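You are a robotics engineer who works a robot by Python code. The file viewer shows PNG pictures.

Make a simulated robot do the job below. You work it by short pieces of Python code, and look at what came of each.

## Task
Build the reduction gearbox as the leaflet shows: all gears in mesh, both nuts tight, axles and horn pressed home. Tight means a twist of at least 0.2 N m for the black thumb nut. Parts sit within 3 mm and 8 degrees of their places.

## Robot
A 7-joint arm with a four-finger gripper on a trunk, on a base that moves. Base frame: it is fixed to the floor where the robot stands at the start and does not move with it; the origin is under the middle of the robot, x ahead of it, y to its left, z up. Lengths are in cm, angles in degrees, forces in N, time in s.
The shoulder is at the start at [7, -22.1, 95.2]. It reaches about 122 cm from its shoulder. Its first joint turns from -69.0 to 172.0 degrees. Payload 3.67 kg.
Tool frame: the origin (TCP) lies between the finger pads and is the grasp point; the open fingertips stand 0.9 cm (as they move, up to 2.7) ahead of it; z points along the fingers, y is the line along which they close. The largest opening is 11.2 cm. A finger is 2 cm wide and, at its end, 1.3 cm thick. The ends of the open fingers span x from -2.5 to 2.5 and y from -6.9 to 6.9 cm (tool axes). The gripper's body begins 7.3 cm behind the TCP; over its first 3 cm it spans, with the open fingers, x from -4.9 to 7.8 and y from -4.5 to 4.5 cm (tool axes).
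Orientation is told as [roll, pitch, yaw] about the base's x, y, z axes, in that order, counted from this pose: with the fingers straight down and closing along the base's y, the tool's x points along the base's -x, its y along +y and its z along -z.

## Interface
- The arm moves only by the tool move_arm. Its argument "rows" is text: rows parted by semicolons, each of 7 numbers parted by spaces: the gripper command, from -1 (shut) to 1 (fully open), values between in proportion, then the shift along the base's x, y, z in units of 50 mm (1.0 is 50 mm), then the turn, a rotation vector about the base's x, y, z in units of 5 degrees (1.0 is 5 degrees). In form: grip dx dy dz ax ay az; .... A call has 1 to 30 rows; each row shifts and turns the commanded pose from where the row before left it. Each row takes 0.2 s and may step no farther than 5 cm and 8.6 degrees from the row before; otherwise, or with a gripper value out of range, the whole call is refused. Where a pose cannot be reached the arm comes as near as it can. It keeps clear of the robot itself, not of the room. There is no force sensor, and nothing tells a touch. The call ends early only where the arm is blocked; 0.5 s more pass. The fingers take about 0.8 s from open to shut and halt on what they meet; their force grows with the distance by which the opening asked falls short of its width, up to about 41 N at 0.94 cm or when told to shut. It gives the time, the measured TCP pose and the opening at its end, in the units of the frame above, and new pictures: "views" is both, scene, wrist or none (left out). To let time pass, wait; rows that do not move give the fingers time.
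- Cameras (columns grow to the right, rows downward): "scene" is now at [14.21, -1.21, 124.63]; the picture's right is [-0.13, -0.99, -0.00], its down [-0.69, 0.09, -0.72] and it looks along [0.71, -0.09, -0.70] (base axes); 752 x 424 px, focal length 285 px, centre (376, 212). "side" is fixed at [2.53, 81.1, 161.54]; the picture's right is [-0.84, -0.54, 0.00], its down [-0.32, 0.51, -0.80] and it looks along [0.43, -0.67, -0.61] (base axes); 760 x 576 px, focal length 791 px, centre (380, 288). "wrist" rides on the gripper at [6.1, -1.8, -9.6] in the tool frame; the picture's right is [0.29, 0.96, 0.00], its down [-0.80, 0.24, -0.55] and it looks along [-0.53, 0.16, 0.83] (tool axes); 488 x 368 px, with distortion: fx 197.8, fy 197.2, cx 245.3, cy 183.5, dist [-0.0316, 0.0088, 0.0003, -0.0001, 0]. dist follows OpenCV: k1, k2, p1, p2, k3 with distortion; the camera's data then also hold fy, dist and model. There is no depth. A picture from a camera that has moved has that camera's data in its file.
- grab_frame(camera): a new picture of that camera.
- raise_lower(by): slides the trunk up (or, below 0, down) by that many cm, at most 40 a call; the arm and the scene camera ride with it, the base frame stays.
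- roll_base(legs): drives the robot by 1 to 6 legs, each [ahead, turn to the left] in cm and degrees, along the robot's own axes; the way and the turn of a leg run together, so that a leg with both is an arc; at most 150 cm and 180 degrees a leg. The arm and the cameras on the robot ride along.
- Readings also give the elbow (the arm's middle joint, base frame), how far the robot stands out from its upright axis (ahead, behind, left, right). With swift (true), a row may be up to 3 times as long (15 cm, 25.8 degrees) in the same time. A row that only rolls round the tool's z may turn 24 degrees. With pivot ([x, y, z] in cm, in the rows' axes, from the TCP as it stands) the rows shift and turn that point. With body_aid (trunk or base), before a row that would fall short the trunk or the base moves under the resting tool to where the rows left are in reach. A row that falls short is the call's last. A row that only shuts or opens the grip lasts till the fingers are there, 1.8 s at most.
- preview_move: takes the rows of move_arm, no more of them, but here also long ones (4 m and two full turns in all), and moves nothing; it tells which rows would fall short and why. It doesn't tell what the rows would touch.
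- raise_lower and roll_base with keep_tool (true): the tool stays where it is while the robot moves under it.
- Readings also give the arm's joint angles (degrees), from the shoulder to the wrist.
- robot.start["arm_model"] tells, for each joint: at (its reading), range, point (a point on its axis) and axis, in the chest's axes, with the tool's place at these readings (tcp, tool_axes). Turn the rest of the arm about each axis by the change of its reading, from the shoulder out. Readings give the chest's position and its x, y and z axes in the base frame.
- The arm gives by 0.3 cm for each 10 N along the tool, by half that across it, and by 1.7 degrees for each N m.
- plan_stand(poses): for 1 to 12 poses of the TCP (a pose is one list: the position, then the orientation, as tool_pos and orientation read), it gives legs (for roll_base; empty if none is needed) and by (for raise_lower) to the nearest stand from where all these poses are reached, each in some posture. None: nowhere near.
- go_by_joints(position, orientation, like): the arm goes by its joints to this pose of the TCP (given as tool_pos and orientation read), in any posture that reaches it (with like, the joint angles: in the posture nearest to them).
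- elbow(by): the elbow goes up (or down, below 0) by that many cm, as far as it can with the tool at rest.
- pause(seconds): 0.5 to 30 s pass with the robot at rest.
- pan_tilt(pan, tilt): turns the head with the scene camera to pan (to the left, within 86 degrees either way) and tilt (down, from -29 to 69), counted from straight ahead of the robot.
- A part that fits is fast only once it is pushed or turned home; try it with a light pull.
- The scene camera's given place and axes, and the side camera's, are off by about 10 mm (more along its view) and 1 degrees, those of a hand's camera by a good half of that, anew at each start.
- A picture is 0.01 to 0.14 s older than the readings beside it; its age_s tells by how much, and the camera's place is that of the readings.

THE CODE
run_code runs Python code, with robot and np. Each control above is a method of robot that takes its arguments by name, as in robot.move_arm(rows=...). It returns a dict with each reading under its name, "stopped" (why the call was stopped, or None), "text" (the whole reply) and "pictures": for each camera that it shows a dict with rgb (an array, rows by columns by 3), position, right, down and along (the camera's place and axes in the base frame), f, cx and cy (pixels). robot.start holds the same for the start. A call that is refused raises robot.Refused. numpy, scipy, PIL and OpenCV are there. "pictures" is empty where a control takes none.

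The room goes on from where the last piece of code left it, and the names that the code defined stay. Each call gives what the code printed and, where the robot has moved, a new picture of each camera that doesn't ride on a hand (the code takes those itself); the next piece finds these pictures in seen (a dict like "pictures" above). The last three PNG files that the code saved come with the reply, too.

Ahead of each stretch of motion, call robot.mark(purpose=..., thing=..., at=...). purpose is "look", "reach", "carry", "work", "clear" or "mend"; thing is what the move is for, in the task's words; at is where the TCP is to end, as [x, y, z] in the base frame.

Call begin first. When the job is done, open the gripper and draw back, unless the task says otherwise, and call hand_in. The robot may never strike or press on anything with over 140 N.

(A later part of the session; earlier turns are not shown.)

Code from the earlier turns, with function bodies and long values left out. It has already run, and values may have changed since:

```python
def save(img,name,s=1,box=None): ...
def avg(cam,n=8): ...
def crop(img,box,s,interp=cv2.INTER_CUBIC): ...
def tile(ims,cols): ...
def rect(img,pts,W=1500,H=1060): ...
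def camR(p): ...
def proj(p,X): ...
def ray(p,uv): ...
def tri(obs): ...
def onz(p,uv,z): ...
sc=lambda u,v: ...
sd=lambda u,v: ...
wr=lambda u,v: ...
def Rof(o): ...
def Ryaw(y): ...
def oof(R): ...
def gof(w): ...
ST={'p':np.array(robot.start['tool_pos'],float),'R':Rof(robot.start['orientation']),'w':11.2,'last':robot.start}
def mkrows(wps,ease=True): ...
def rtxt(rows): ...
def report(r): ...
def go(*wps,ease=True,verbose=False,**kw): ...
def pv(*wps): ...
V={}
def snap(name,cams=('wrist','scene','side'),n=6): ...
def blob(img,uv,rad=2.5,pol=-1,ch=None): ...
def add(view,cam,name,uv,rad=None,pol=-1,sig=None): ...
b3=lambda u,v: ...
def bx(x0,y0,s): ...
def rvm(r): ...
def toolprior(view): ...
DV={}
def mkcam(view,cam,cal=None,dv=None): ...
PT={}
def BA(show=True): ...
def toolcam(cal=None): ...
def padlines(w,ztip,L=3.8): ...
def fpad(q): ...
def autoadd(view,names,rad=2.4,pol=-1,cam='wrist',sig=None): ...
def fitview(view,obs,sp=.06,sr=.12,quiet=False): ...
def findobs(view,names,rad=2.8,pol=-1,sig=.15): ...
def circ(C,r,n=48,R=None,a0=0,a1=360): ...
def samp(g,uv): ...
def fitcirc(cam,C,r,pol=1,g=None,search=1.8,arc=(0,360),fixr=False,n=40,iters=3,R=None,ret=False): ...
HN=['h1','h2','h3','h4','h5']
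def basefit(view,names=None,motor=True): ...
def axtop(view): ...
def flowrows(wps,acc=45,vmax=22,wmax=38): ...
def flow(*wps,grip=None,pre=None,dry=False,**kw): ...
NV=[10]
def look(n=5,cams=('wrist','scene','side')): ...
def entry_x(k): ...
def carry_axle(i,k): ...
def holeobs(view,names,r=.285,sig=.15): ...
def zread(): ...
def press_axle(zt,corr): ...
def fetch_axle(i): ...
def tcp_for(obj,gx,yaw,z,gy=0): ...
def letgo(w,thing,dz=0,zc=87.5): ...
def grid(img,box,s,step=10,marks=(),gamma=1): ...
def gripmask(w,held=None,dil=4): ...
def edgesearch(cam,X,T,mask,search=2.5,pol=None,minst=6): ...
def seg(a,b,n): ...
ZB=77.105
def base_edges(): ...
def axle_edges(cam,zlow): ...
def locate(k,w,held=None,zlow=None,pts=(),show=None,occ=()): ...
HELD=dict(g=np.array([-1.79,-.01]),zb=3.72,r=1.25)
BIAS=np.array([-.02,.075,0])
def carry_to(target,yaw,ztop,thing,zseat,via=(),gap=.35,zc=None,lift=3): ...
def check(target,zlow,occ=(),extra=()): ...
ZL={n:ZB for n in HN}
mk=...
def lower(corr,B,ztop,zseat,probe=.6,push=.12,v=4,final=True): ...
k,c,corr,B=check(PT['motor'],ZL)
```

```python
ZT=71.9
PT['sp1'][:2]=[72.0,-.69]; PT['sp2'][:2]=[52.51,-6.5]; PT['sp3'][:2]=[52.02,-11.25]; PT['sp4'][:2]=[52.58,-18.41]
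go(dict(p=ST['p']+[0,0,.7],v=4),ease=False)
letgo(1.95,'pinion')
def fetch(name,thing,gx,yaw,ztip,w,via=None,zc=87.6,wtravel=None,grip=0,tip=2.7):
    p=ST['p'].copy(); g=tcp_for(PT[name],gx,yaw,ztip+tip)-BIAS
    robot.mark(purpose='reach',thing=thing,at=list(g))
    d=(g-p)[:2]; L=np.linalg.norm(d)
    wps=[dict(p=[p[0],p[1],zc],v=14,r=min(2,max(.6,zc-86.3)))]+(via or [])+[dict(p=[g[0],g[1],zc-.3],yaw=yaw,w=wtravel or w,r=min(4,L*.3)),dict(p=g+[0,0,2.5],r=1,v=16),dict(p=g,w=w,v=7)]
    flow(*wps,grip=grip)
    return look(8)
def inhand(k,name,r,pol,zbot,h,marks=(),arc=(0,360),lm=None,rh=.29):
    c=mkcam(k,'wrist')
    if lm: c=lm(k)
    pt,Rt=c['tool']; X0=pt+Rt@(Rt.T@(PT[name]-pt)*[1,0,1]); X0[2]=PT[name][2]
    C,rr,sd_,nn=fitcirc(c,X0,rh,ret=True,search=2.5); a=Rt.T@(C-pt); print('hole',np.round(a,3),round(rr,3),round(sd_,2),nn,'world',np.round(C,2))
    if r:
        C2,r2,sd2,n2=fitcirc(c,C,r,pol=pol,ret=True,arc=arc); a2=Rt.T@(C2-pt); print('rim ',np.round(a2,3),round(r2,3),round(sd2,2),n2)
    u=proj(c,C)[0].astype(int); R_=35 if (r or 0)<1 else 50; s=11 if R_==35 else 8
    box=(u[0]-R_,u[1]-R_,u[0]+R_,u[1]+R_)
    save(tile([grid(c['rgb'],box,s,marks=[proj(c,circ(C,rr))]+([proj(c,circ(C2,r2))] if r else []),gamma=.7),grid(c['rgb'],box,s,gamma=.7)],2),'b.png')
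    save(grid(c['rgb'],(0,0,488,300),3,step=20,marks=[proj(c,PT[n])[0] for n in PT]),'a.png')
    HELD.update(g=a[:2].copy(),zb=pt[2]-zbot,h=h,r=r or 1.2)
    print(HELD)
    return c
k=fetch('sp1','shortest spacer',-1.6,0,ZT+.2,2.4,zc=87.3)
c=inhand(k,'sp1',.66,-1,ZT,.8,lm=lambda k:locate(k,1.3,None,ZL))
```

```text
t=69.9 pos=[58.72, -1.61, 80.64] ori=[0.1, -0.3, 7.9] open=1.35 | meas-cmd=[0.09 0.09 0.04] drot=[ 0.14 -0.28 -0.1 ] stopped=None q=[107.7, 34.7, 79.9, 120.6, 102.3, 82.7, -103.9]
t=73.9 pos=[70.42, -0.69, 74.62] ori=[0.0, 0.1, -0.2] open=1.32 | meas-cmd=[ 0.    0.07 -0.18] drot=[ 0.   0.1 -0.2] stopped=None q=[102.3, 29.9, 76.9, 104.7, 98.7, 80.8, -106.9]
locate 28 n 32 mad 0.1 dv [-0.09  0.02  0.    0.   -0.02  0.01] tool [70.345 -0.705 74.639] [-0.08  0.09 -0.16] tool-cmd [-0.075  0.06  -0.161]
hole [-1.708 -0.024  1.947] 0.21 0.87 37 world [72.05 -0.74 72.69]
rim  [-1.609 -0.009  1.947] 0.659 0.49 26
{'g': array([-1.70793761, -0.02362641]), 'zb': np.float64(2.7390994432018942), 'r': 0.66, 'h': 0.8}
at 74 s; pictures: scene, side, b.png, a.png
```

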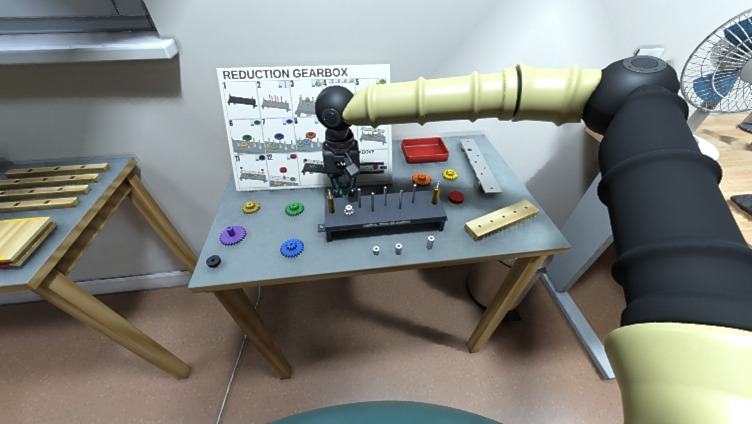

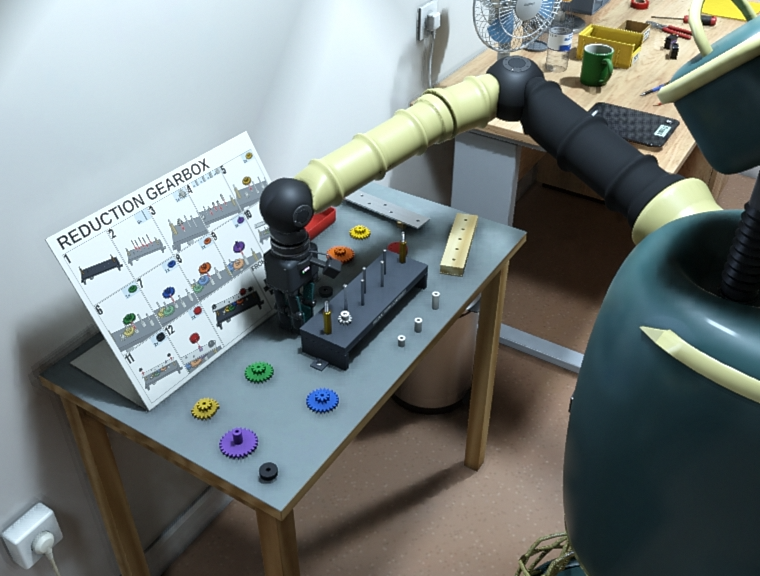

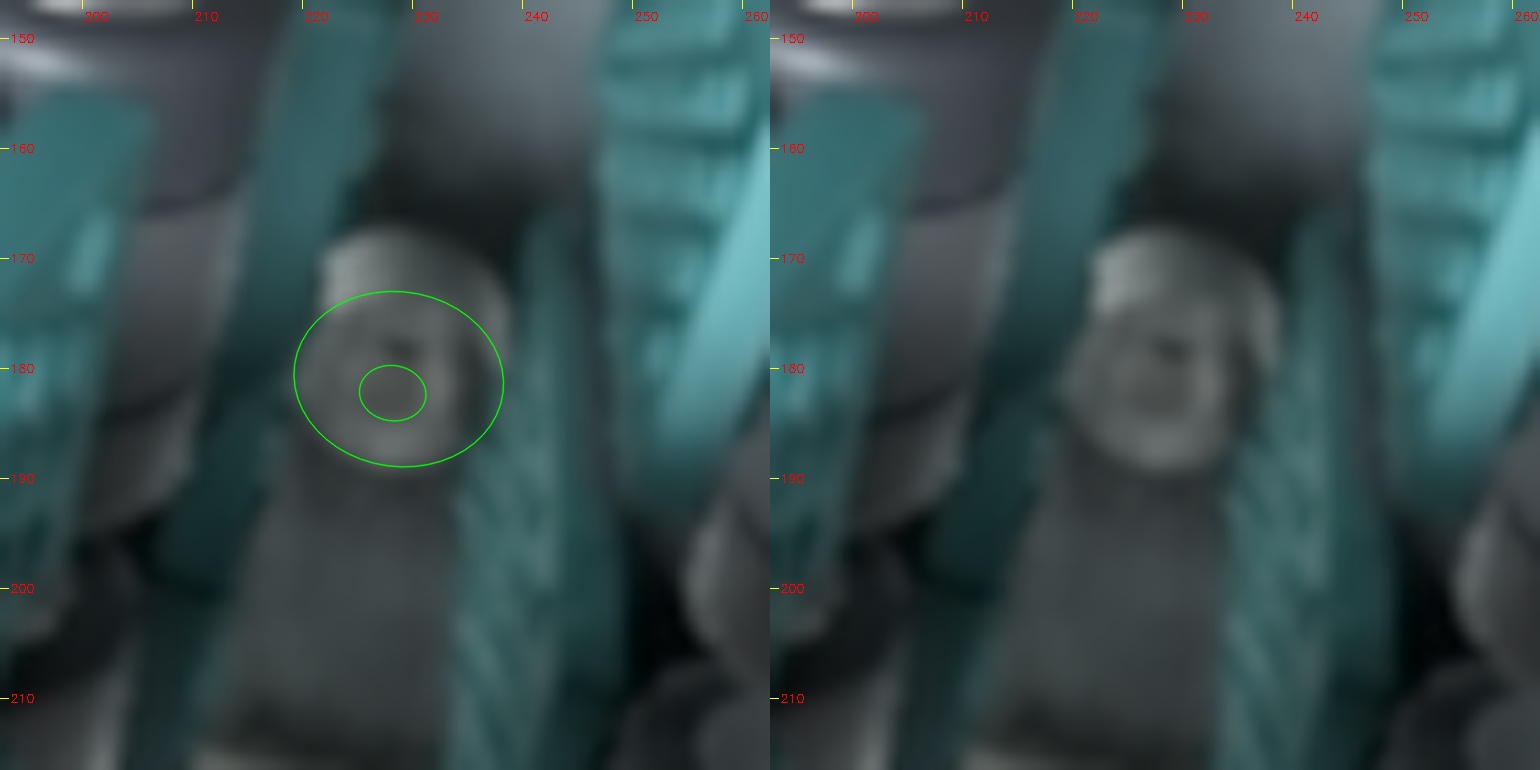

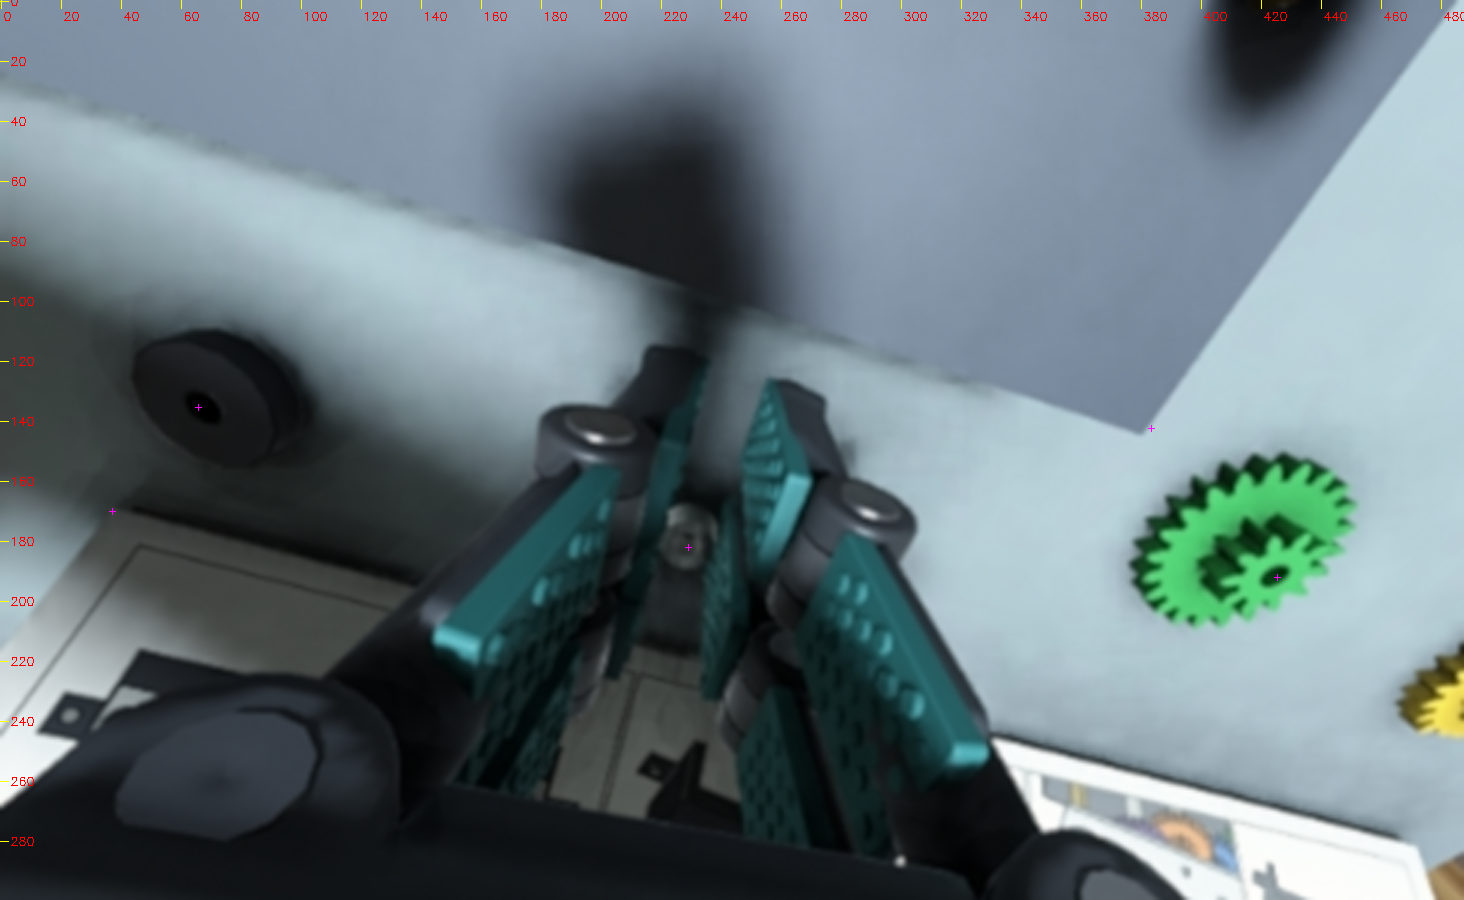

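```python
def outline(k,r,zt,zb,g0,show=None):
    """held cylinder in the tool frame: far arc of the top, near arc of the bottom"""
    cam=dict(toolcam()); cam['rgb']=V[k]['wrist']['rgb']
    Ca,_,s1,n1=fitcirc(cam,[g0[0],g0[1],zt],r,pol=0,arc=(135,225),fixr=True,ret=True,n=16)
    Cb,_,s2,n2=fitcirc(cam,[g0[0],g0[1],zb],r,pol=0,arc=(-45,45),fixr=True,ret=True,n=16)
    print('top far arc',np.round(Ca,3),round(s1,2),n1,' bottom near arc',np.round(Cb,3),round(s2,2),n2)
    if show:
        u=proj(cam,Ca)[0].astype(int); box=(u[0]-35,u[1]-45,u[0]+35,u[1]+25)
        save(tile([grid(cam['rgb'],box,11,marks=[proj(cam,circ(Ca,r)),proj(cam,circ(Cb,r))],gamma=.7),grid(cam['rgb'],box,11,gamma=.7)],2),show)
    return Ca,Cb
Ca,Cb=outline(k,.655,HELD['zb']-.8,HELD['zb'],(-1.62,-.01))
HELD['g']=np.array([(Ca[0]+Cb[0])/2,-.01]); print(HELD)
ZA=81.98
carry_to(PT['h2'],0,ZA,'shortest spacer',ZB,via=[dict(p=[69.6,-1.5,86.3],r=3)],zc=85.6)
k,c,corr,B=check(PT['h2'],ZL)
outline(k,.655,HELD['zb']-.8,HELD['zb'],HELD['g'])
def showover(c,B,h,ztop=81.98,r=.26):
    u=proj(c,B)[0].astype(int); box=(u[0]-35,u[1]-45,u[0]+35,u[1]+30)
    mk=[proj(c,circ([*h[:2],ZB],r)),proj(c,circ([*h[:2],ztop],r)),proj(c,circ(B,HELD['r']))]
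    save(tile([grid(c['rgb'],box,11,marks=mk,gamma=.7),grid(c['rgb'],box,11,gamma=.7)],2),'b.png')
showover(c,B,PT['h2'])
```

```text
top far arc [-1.609 -0.033  1.939] 0.1 16  bottom near arc [-1.628 -0.042  2.739] 0.2 16
{'g': array([-1.61862049, -0.01      ]), 'zb': np.float64(2.7390994432018942), 'r': 0.66, 'h': 0.8}
t=75.9 pos=[58.84, -6.73, 85.01] ori=[0.0, 0.1, -0.1] open=1.32 | meas-cmd=[-0.02  0.04 -0.06] drot=[ 0.   0.1 -0.1] stopped=None q=[111.3, 40.5, 81.3, 121.4, 106.5, 86.3, -100.8]
locate 29 n 135 mad 0.22 dv [-0.08  0.09  0.06 -0.16 -0.06 -0.09] tool [58.791 -6.689 85.098] [-0.15  0.07 -0.13] tool-cmd [-0.07   0.085  0.029]
part bottom [60.406 -6.709 82.357] corr [0.054 0.   ]
top far arc [-1.726 -0.261  1.939] 0.23 6  bottom near arc [-1.685 -0.012  2.739] 0.21 16
at 76 s; pictures: scene, side, a.png, b.png
```

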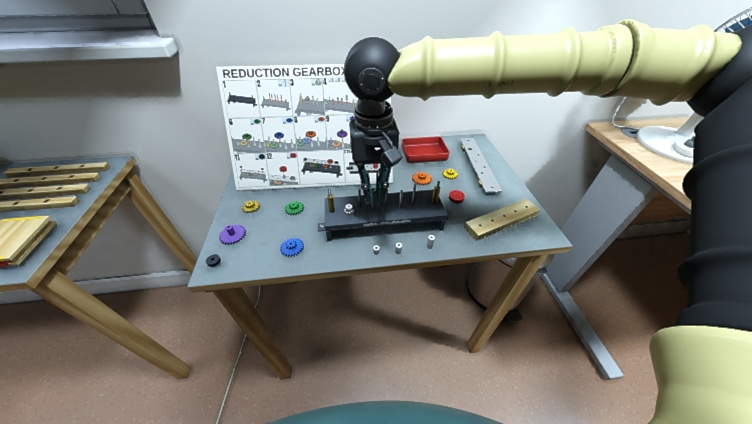

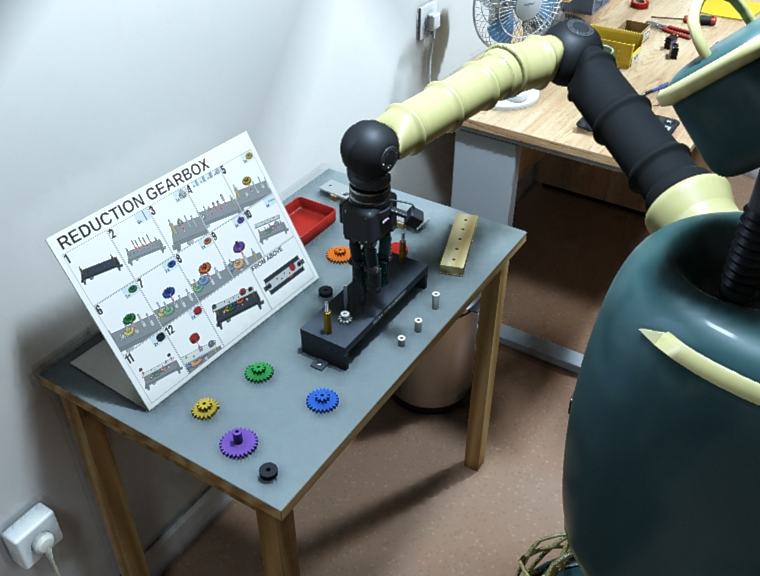

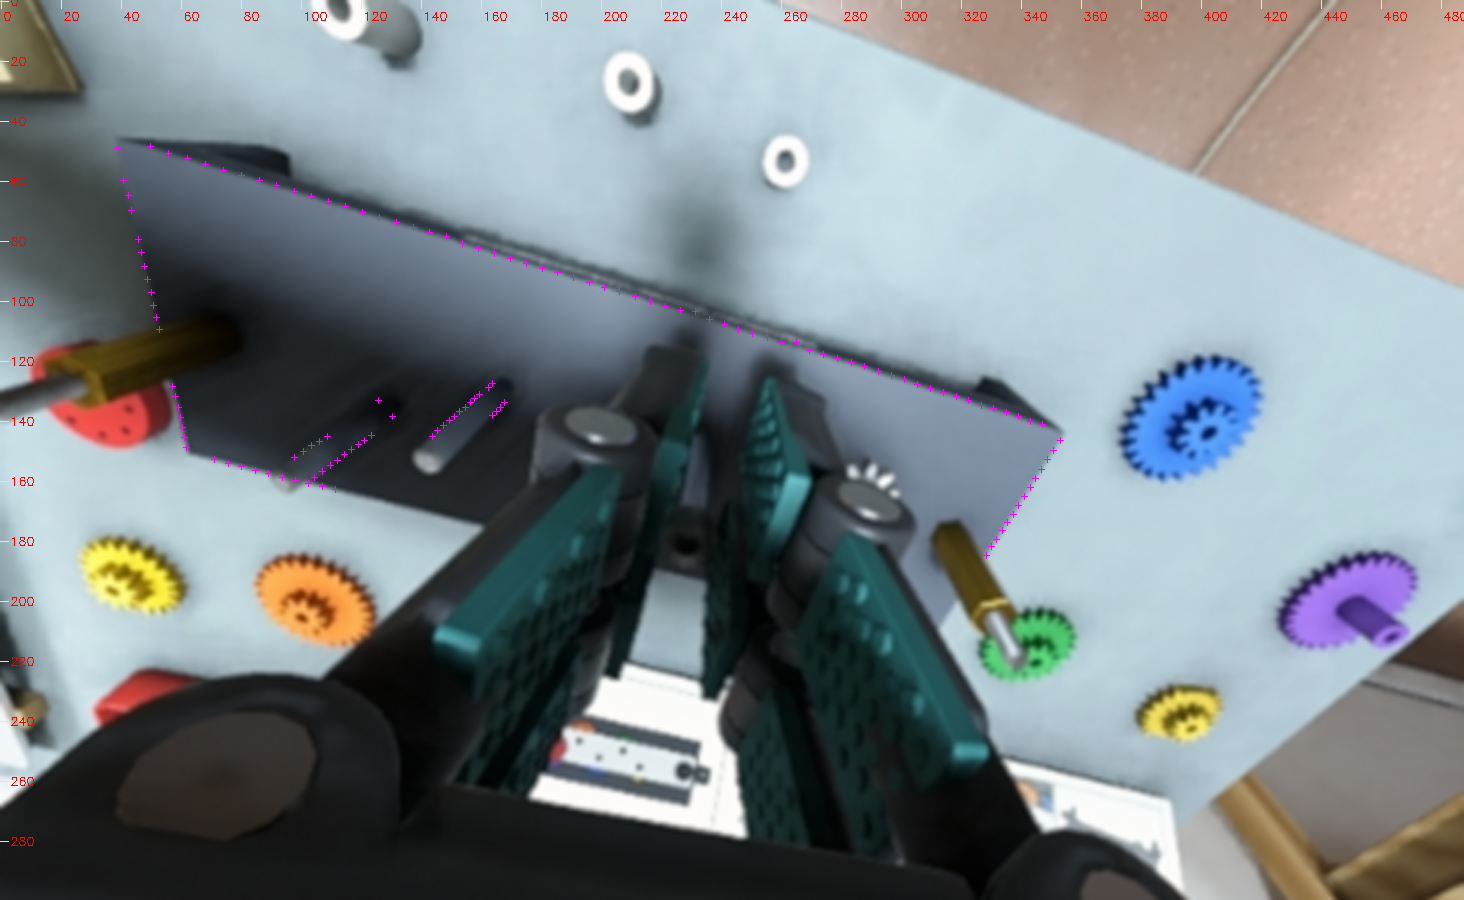

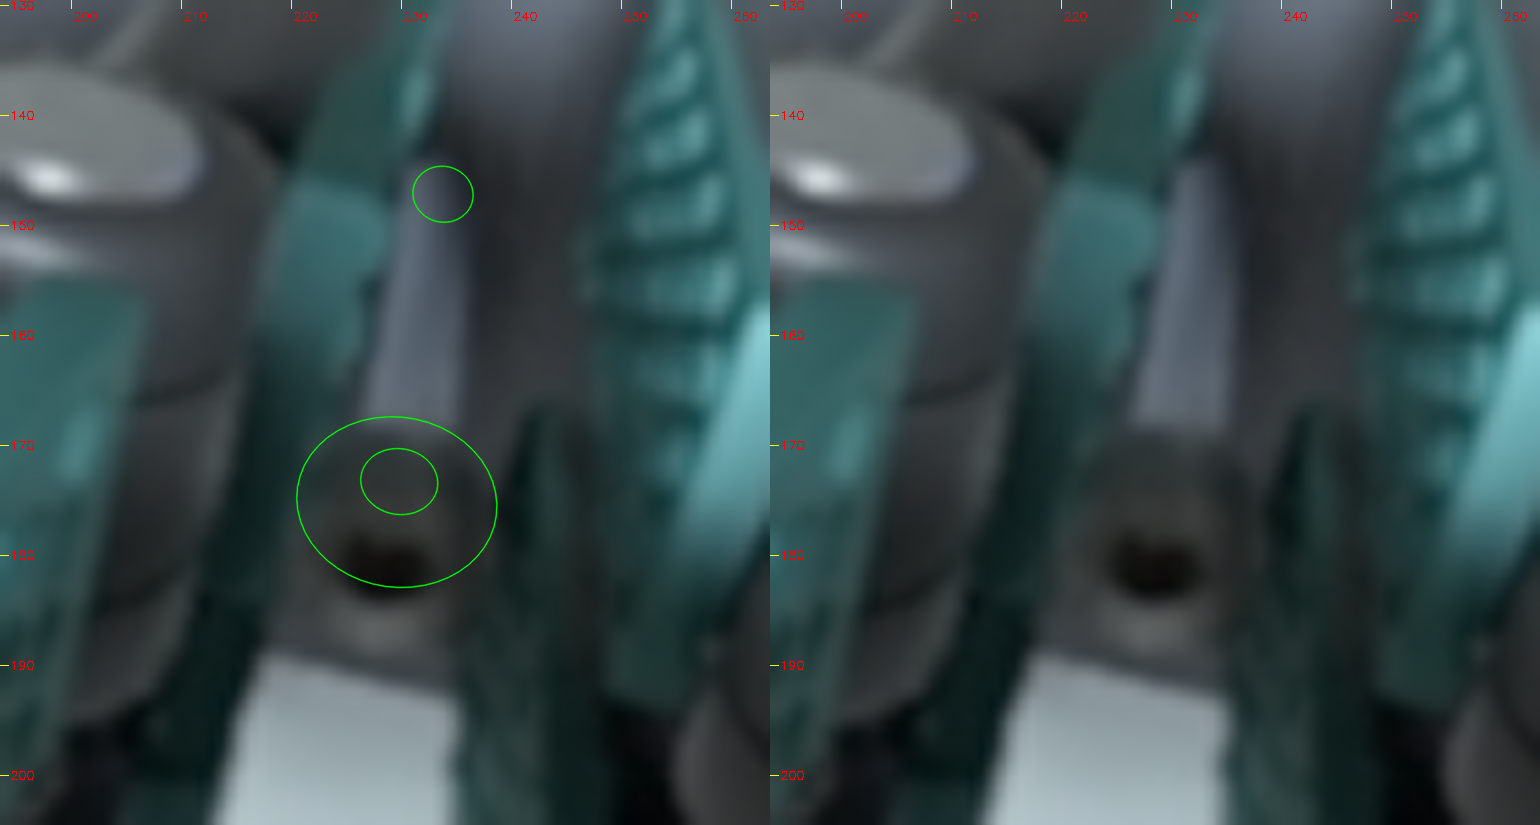

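```python
ok=lower(corr*np.array([.8,1]),B,ZA,ZB,push=.05,v=7); print(ok)
k,c,corr,B=check(PT['h2'],ZL); showover(c,B,PT['h2'])
```

```text
t=76.7 pos=[58.77, -6.83, 84.16] ori=[-0.1, 0.2, -0.1] open=1.32 | meas-cmd=[-0.13 -0.06  0.07] drot=[-0.1  0.2 -0.1] stopped=None q=[110.8, 40.4, 80.7, 121.5, 105.8, 85.7, -100.7]
t=78.2 pos=[58.83, -6.7, 79.83] ori=[0.0, 0.1, -0.1] open=1.32 | meas-cmd=[-0.07  0.07  0.06] drot=[ 0.   0.1 -0.1] stopped=None q=[108.5, 40.3, 78.3, 122.5, 102.1, 82.9, -99.9]
give at seat 0.03 part bottom z 77.09
True
locate 30 n 82 mad 0.12 dv [-0.02  0.04  0.06 -0.1  -0.04 -0.07] tool [58.817 -6.699 79.925] [-0.08  0.11 -0.09] tool-cmd [-0.088  0.075  0.158]
part bottom [60.43  -6.716 77.183] corr [0.03  0.006]
at 78 s; pictures: scene, side, a.png, b.png
```

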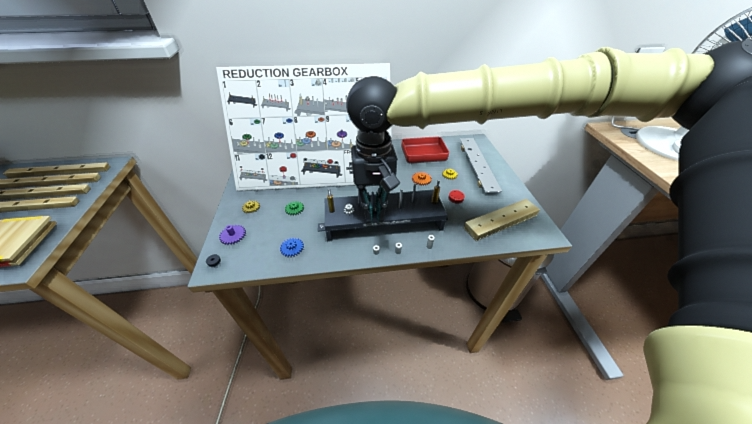

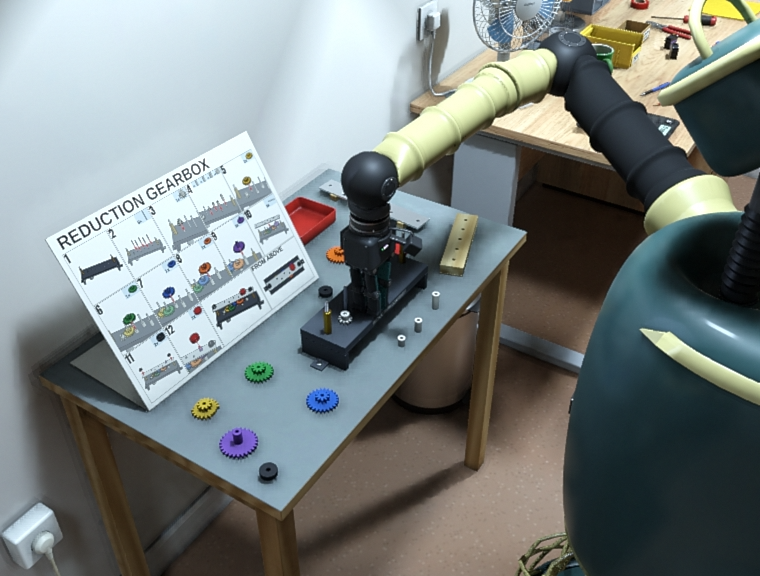

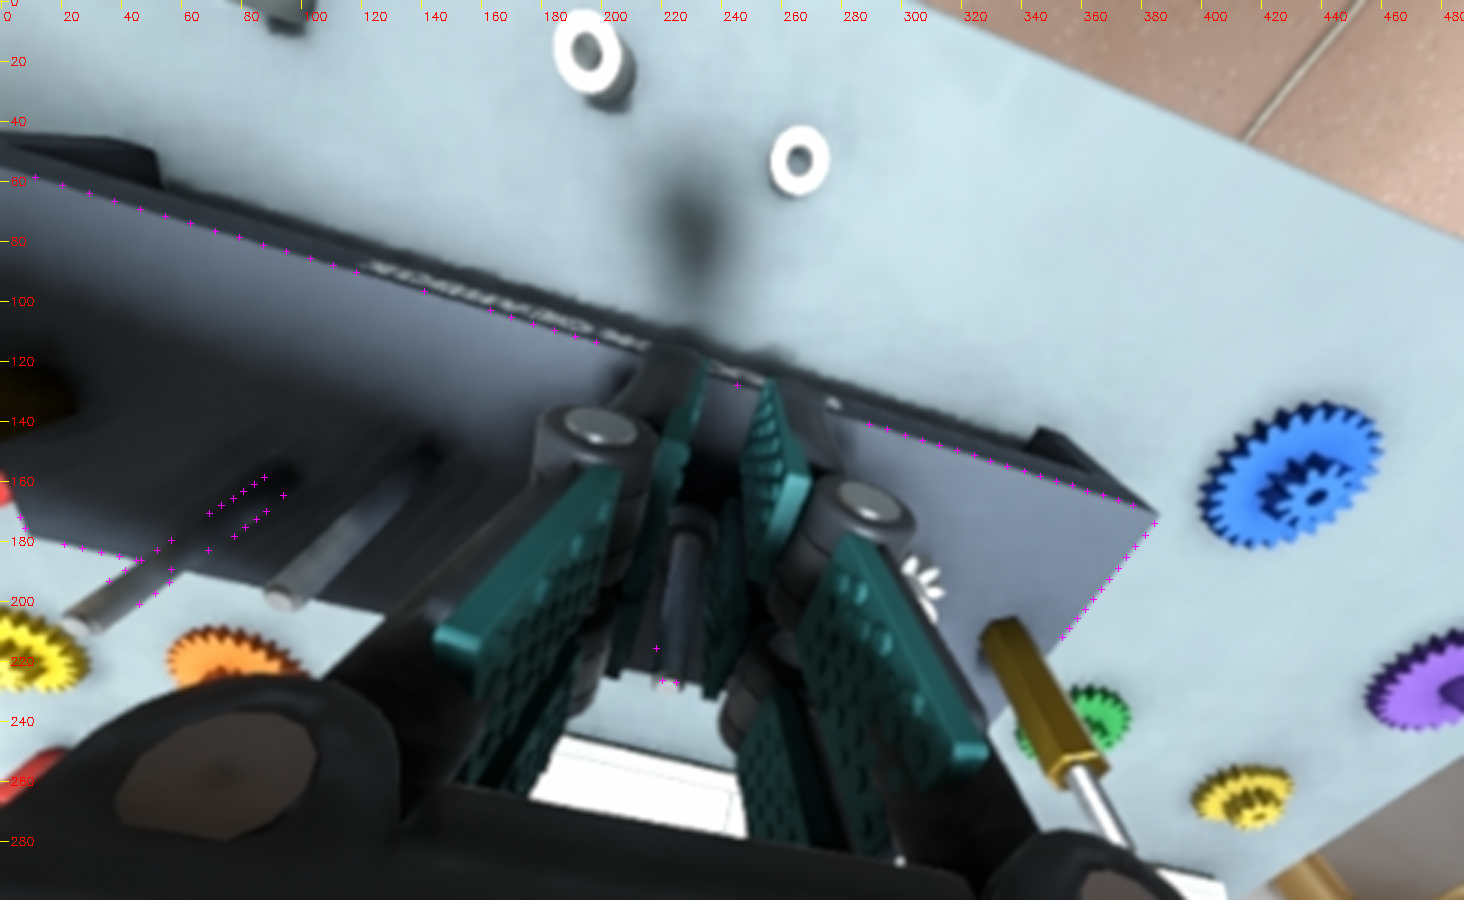

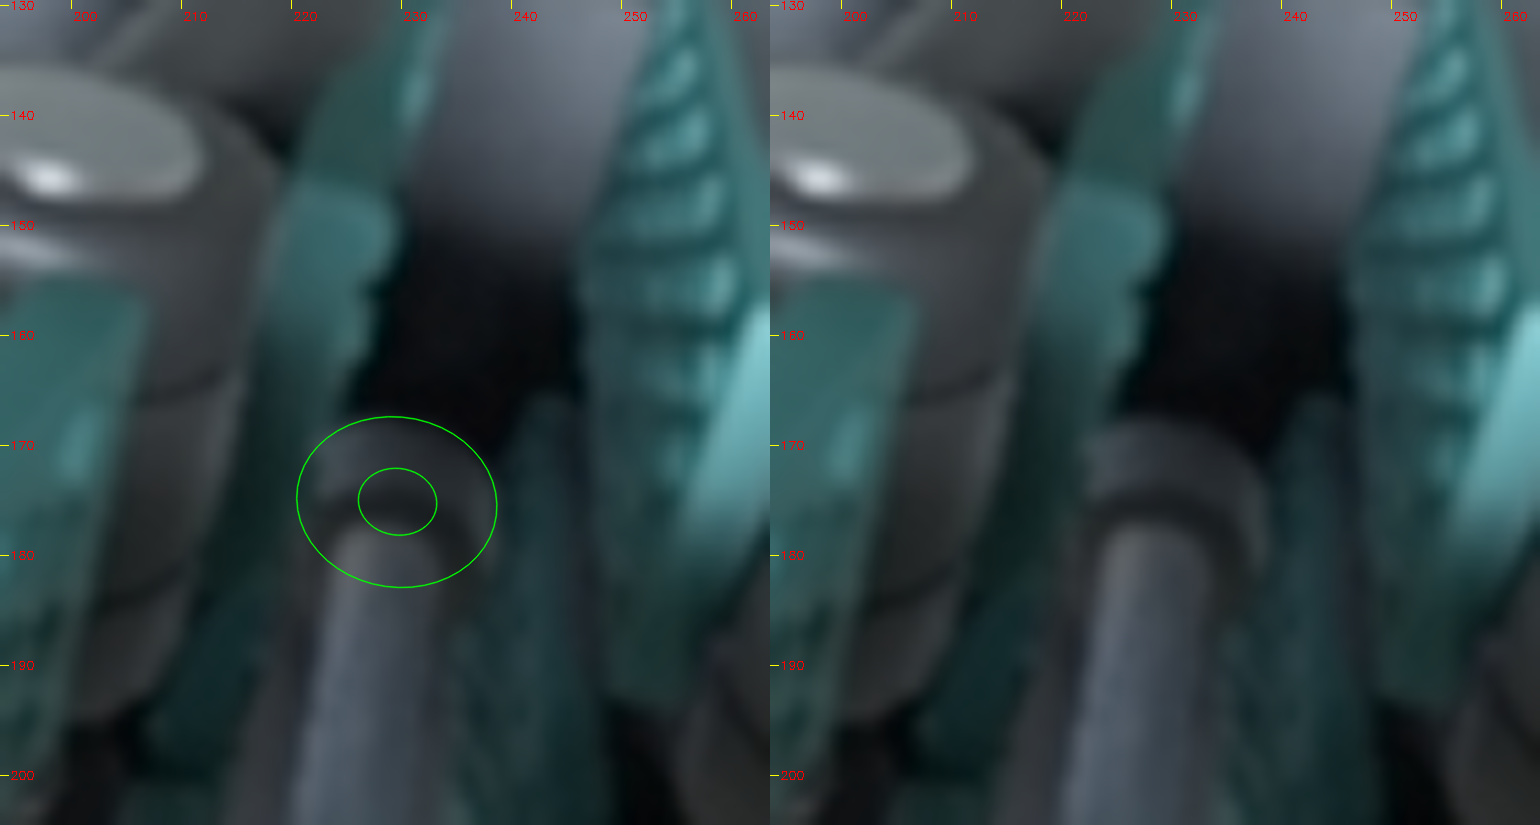

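```python
AXR=.29
ZL['h2']=77.95
def fetch(name,thing,gx,yaw,ztip,w,via=None,zc=87.6,wtravel=None,grip=0,tip=2.7,r0=1.):
    p=ST['p'].copy(); g=tcp_for(PT[name],gx,yaw,ztip+tip)-BIAS
    robot.mark(purpose='reach',thing=thing,at=list(g))
    d=(g-p)[:2]; L=np.linalg.norm(d)
    wps=[dict(p=[p[0],p[1],zc],v=14,r=r0)]+(via or [])+[dict(p=[g[0],g[1],zc-.2],yaw=yaw,w=wtravel or w,r=min(4,L*.25)),dict(p=g+[0,0,2.5],r=1,v=16),dict(p=g,w=w,v=7)]
    flow(*wps,grip=grip)
    return look(8)
def grab_spacer(name,thing,gx,h,up):
    k=fetch(name,thing,gx,0,ZT+up,2.3,zc=86.0)
    c=inhand(k,name,.66,-1,ZT,h,lm=lambda k:locate(k,1.3,None,ZL))
    Ca,Cb=outline(k,.655,HELD['zb']-h,HELD['zb'],HELD['g'])
    return k,Ca,Cb
letgo(1.95,'shortest spacer',zc=86)
k,Ca,Cb=grab_spacer('sp2','second spacer',1.1,1.6,.8)
```

```text
t=81.9 pos=[53.62, -6.51, 75.09] ori=[0.0, 0.0, -0.1] open=1.21 | meas-cmd=[-0.01  0.07 -0.31] drot=[ 0.   0.  -0.1] stopped=None q=[105.7, 41.0, 76.4, 129.8, 97.0, 80.1, -93.1]
locate 31 n 7 mad 0.2 dv [ 0.01 -0.    0.01  0.02 -0.   -0.02] tool [53.698 -6.521 75.138] [ 0.03 -0.02 -0.09] tool-cmd [ 0.068  0.054 -0.262]
hole [1.288 0.091 1.641] 0.225 0.17 21 world [52.41 -6.43 73.5 ]
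rim  [ 1.152 -0.013  1.641] 0.653 0.54 29
{'g': array([1.28814829, 0.09052675]), 'zb': np.float64(3.2380494706302017), 'r': 0.66, 'h': 1.6}
top far arc [ 1.145 -0.004  1.638] 0.41 16  bottom near arc [1.247 0.329 3.238] 0.64 10
at 82 s; pictures: scene, side, b.png, a.png
```

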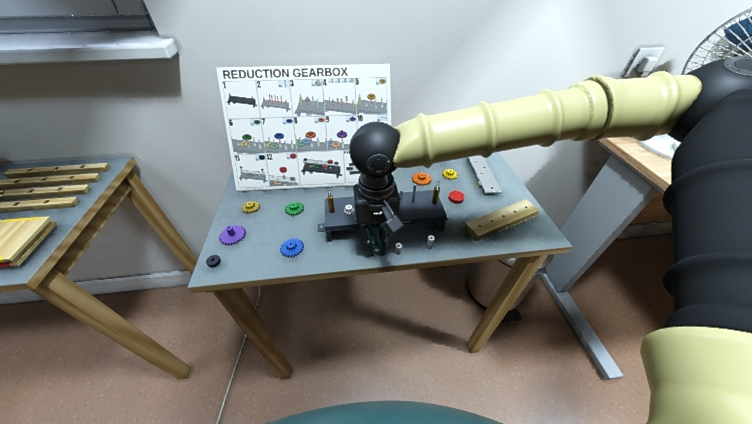

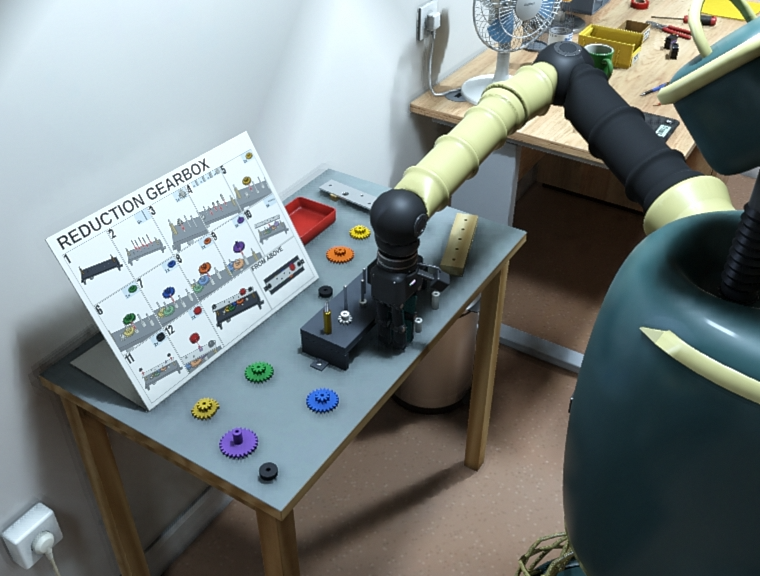

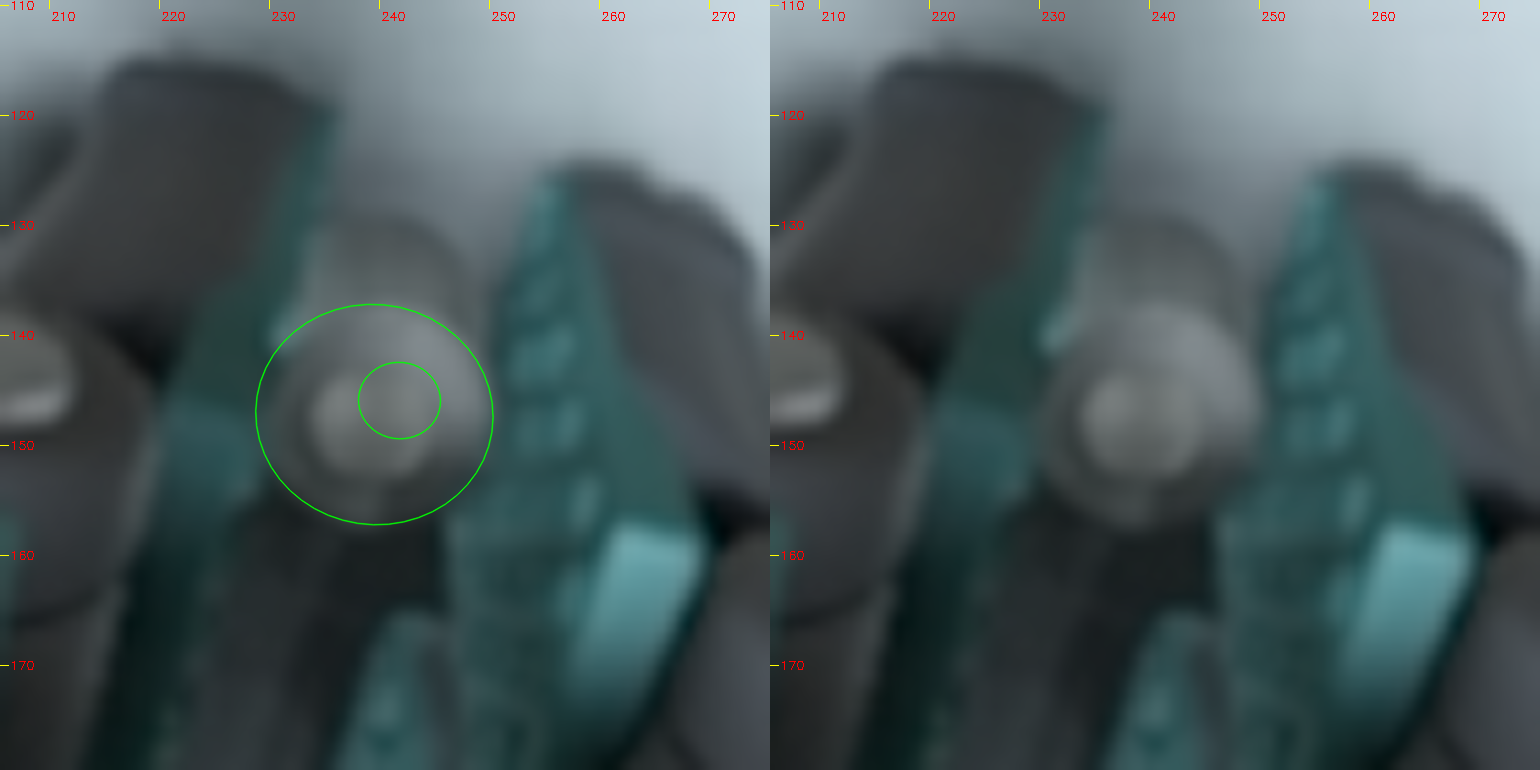

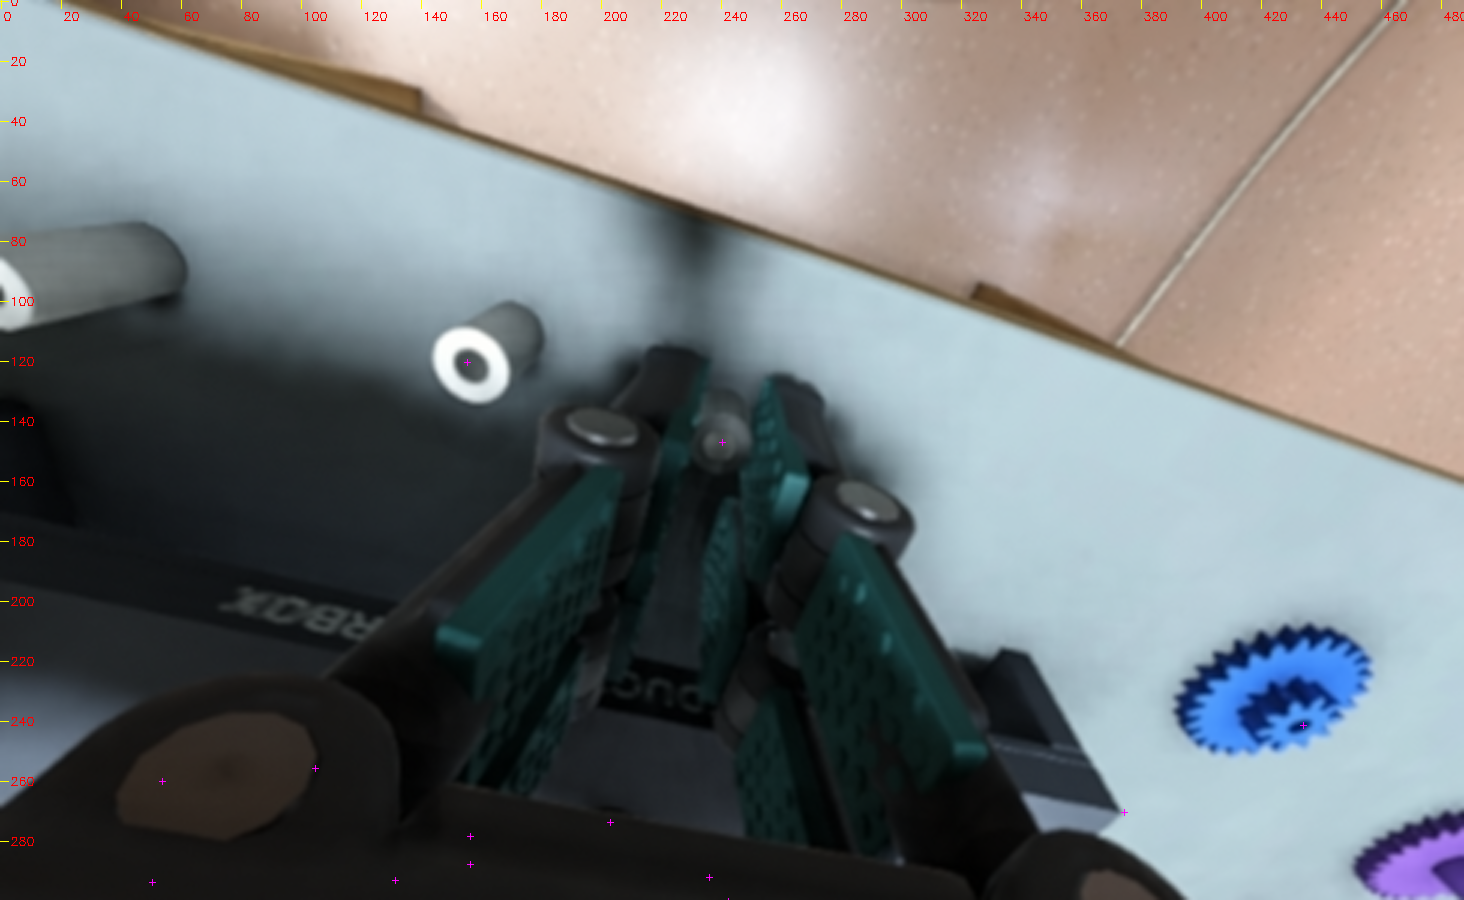

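```python
def lmfit(k,names):
    DV[k]=np.zeros(6); c=mkcam(k,'wrist'); o=[]
    for n in names:
        try:
            if n.startswith('sp'): C,rr,sd_,nn=fitcirc(c,PT[n],.66,pol=-1,ret=True,search=3)
            else: C,rr,sd_,nn=fitcirc(c,PT[n],.3,ret=True,search=2.5)
        except Exception as e: print('fail',n); continue
        print('  lm',n,np.round(C-PT[n],2)[:2],round(rr,2),round(sd_,2),nn)
        if sd_<.45 and nn>25: o.append((PT[n],proj(c,C)[0],.4))
    return fitview(k,o) if o else c
c=lmfit(k,['sp3','blue']); pt,Rt=c['tool']
C,rr=fitcirc(c,[*(pt+Rt@[1.14,0,1.6])[:2],PT['sp2'][2]],.655,pol=-1,fixr=True); a=Rt.T@(C-pt); print(a,C)
HELD.update(g=np.array([a[0],-.01]),zb=pt[2]-ZT); print(HELD)
carry_to(PT['h3'],0,ZA,'second spacer',ZB,via=[dict(p=[53.9,-7,86.6],r=2.5)],zc=86.1)
k,c,corr,B=check(PT['h3'],ZL); showover(c,B,PT['h3'],r=.29)
```

```text
lm sp3 [0.03 0.07] 0.66 0.11 40
  lm blue [ 0.03 -0.1 ] 0.26 0.12 40
view 31 dv [-0.06 -0.04  0.06  0.04  0.    0.06] res [[-0.17, -0.04], [0.18, -0.01]] tool [53.629 -6.563 75.189] [ 0.04 -0.01 -0.01] tool-cmd [-0.001  0.012 -0.211]
[ 1.13900673 -0.03101593  1.69242898] [52.49058063 -6.59236053 73.49629017]
{'g': array([ 1.13900673, -0.01      ]), 'zb': np.float64(3.2889877581640263), 'r': 0.66, 'h': 1.6}
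t=83.6 pos=[63.15, -9.5, 85.67] ori=[0.0, 0.1, -0.1] open=1.21 | meas-cmd=[-0.07  0.27  0.05] drot=[ 0.   0.1 -0.1] stopped=None q=[110.7, 42.1, 80.9, 116.3, 105.9, 87.7, -107.2]
locate 32 n 197 mad 0.12 dv [-0.01 -0.01 -0.01  0.05 -0.    0.03] tool [63.114 -9.497 85.687] [ 0.06  0.12 -0.06] tool-cmd [-0.109  0.274  0.068]
part bottom [61.968 -9.503 82.4  ] corr [ 0.096 -0.203]
at 84 s; pictures: scene, side, a.png, b.png
```

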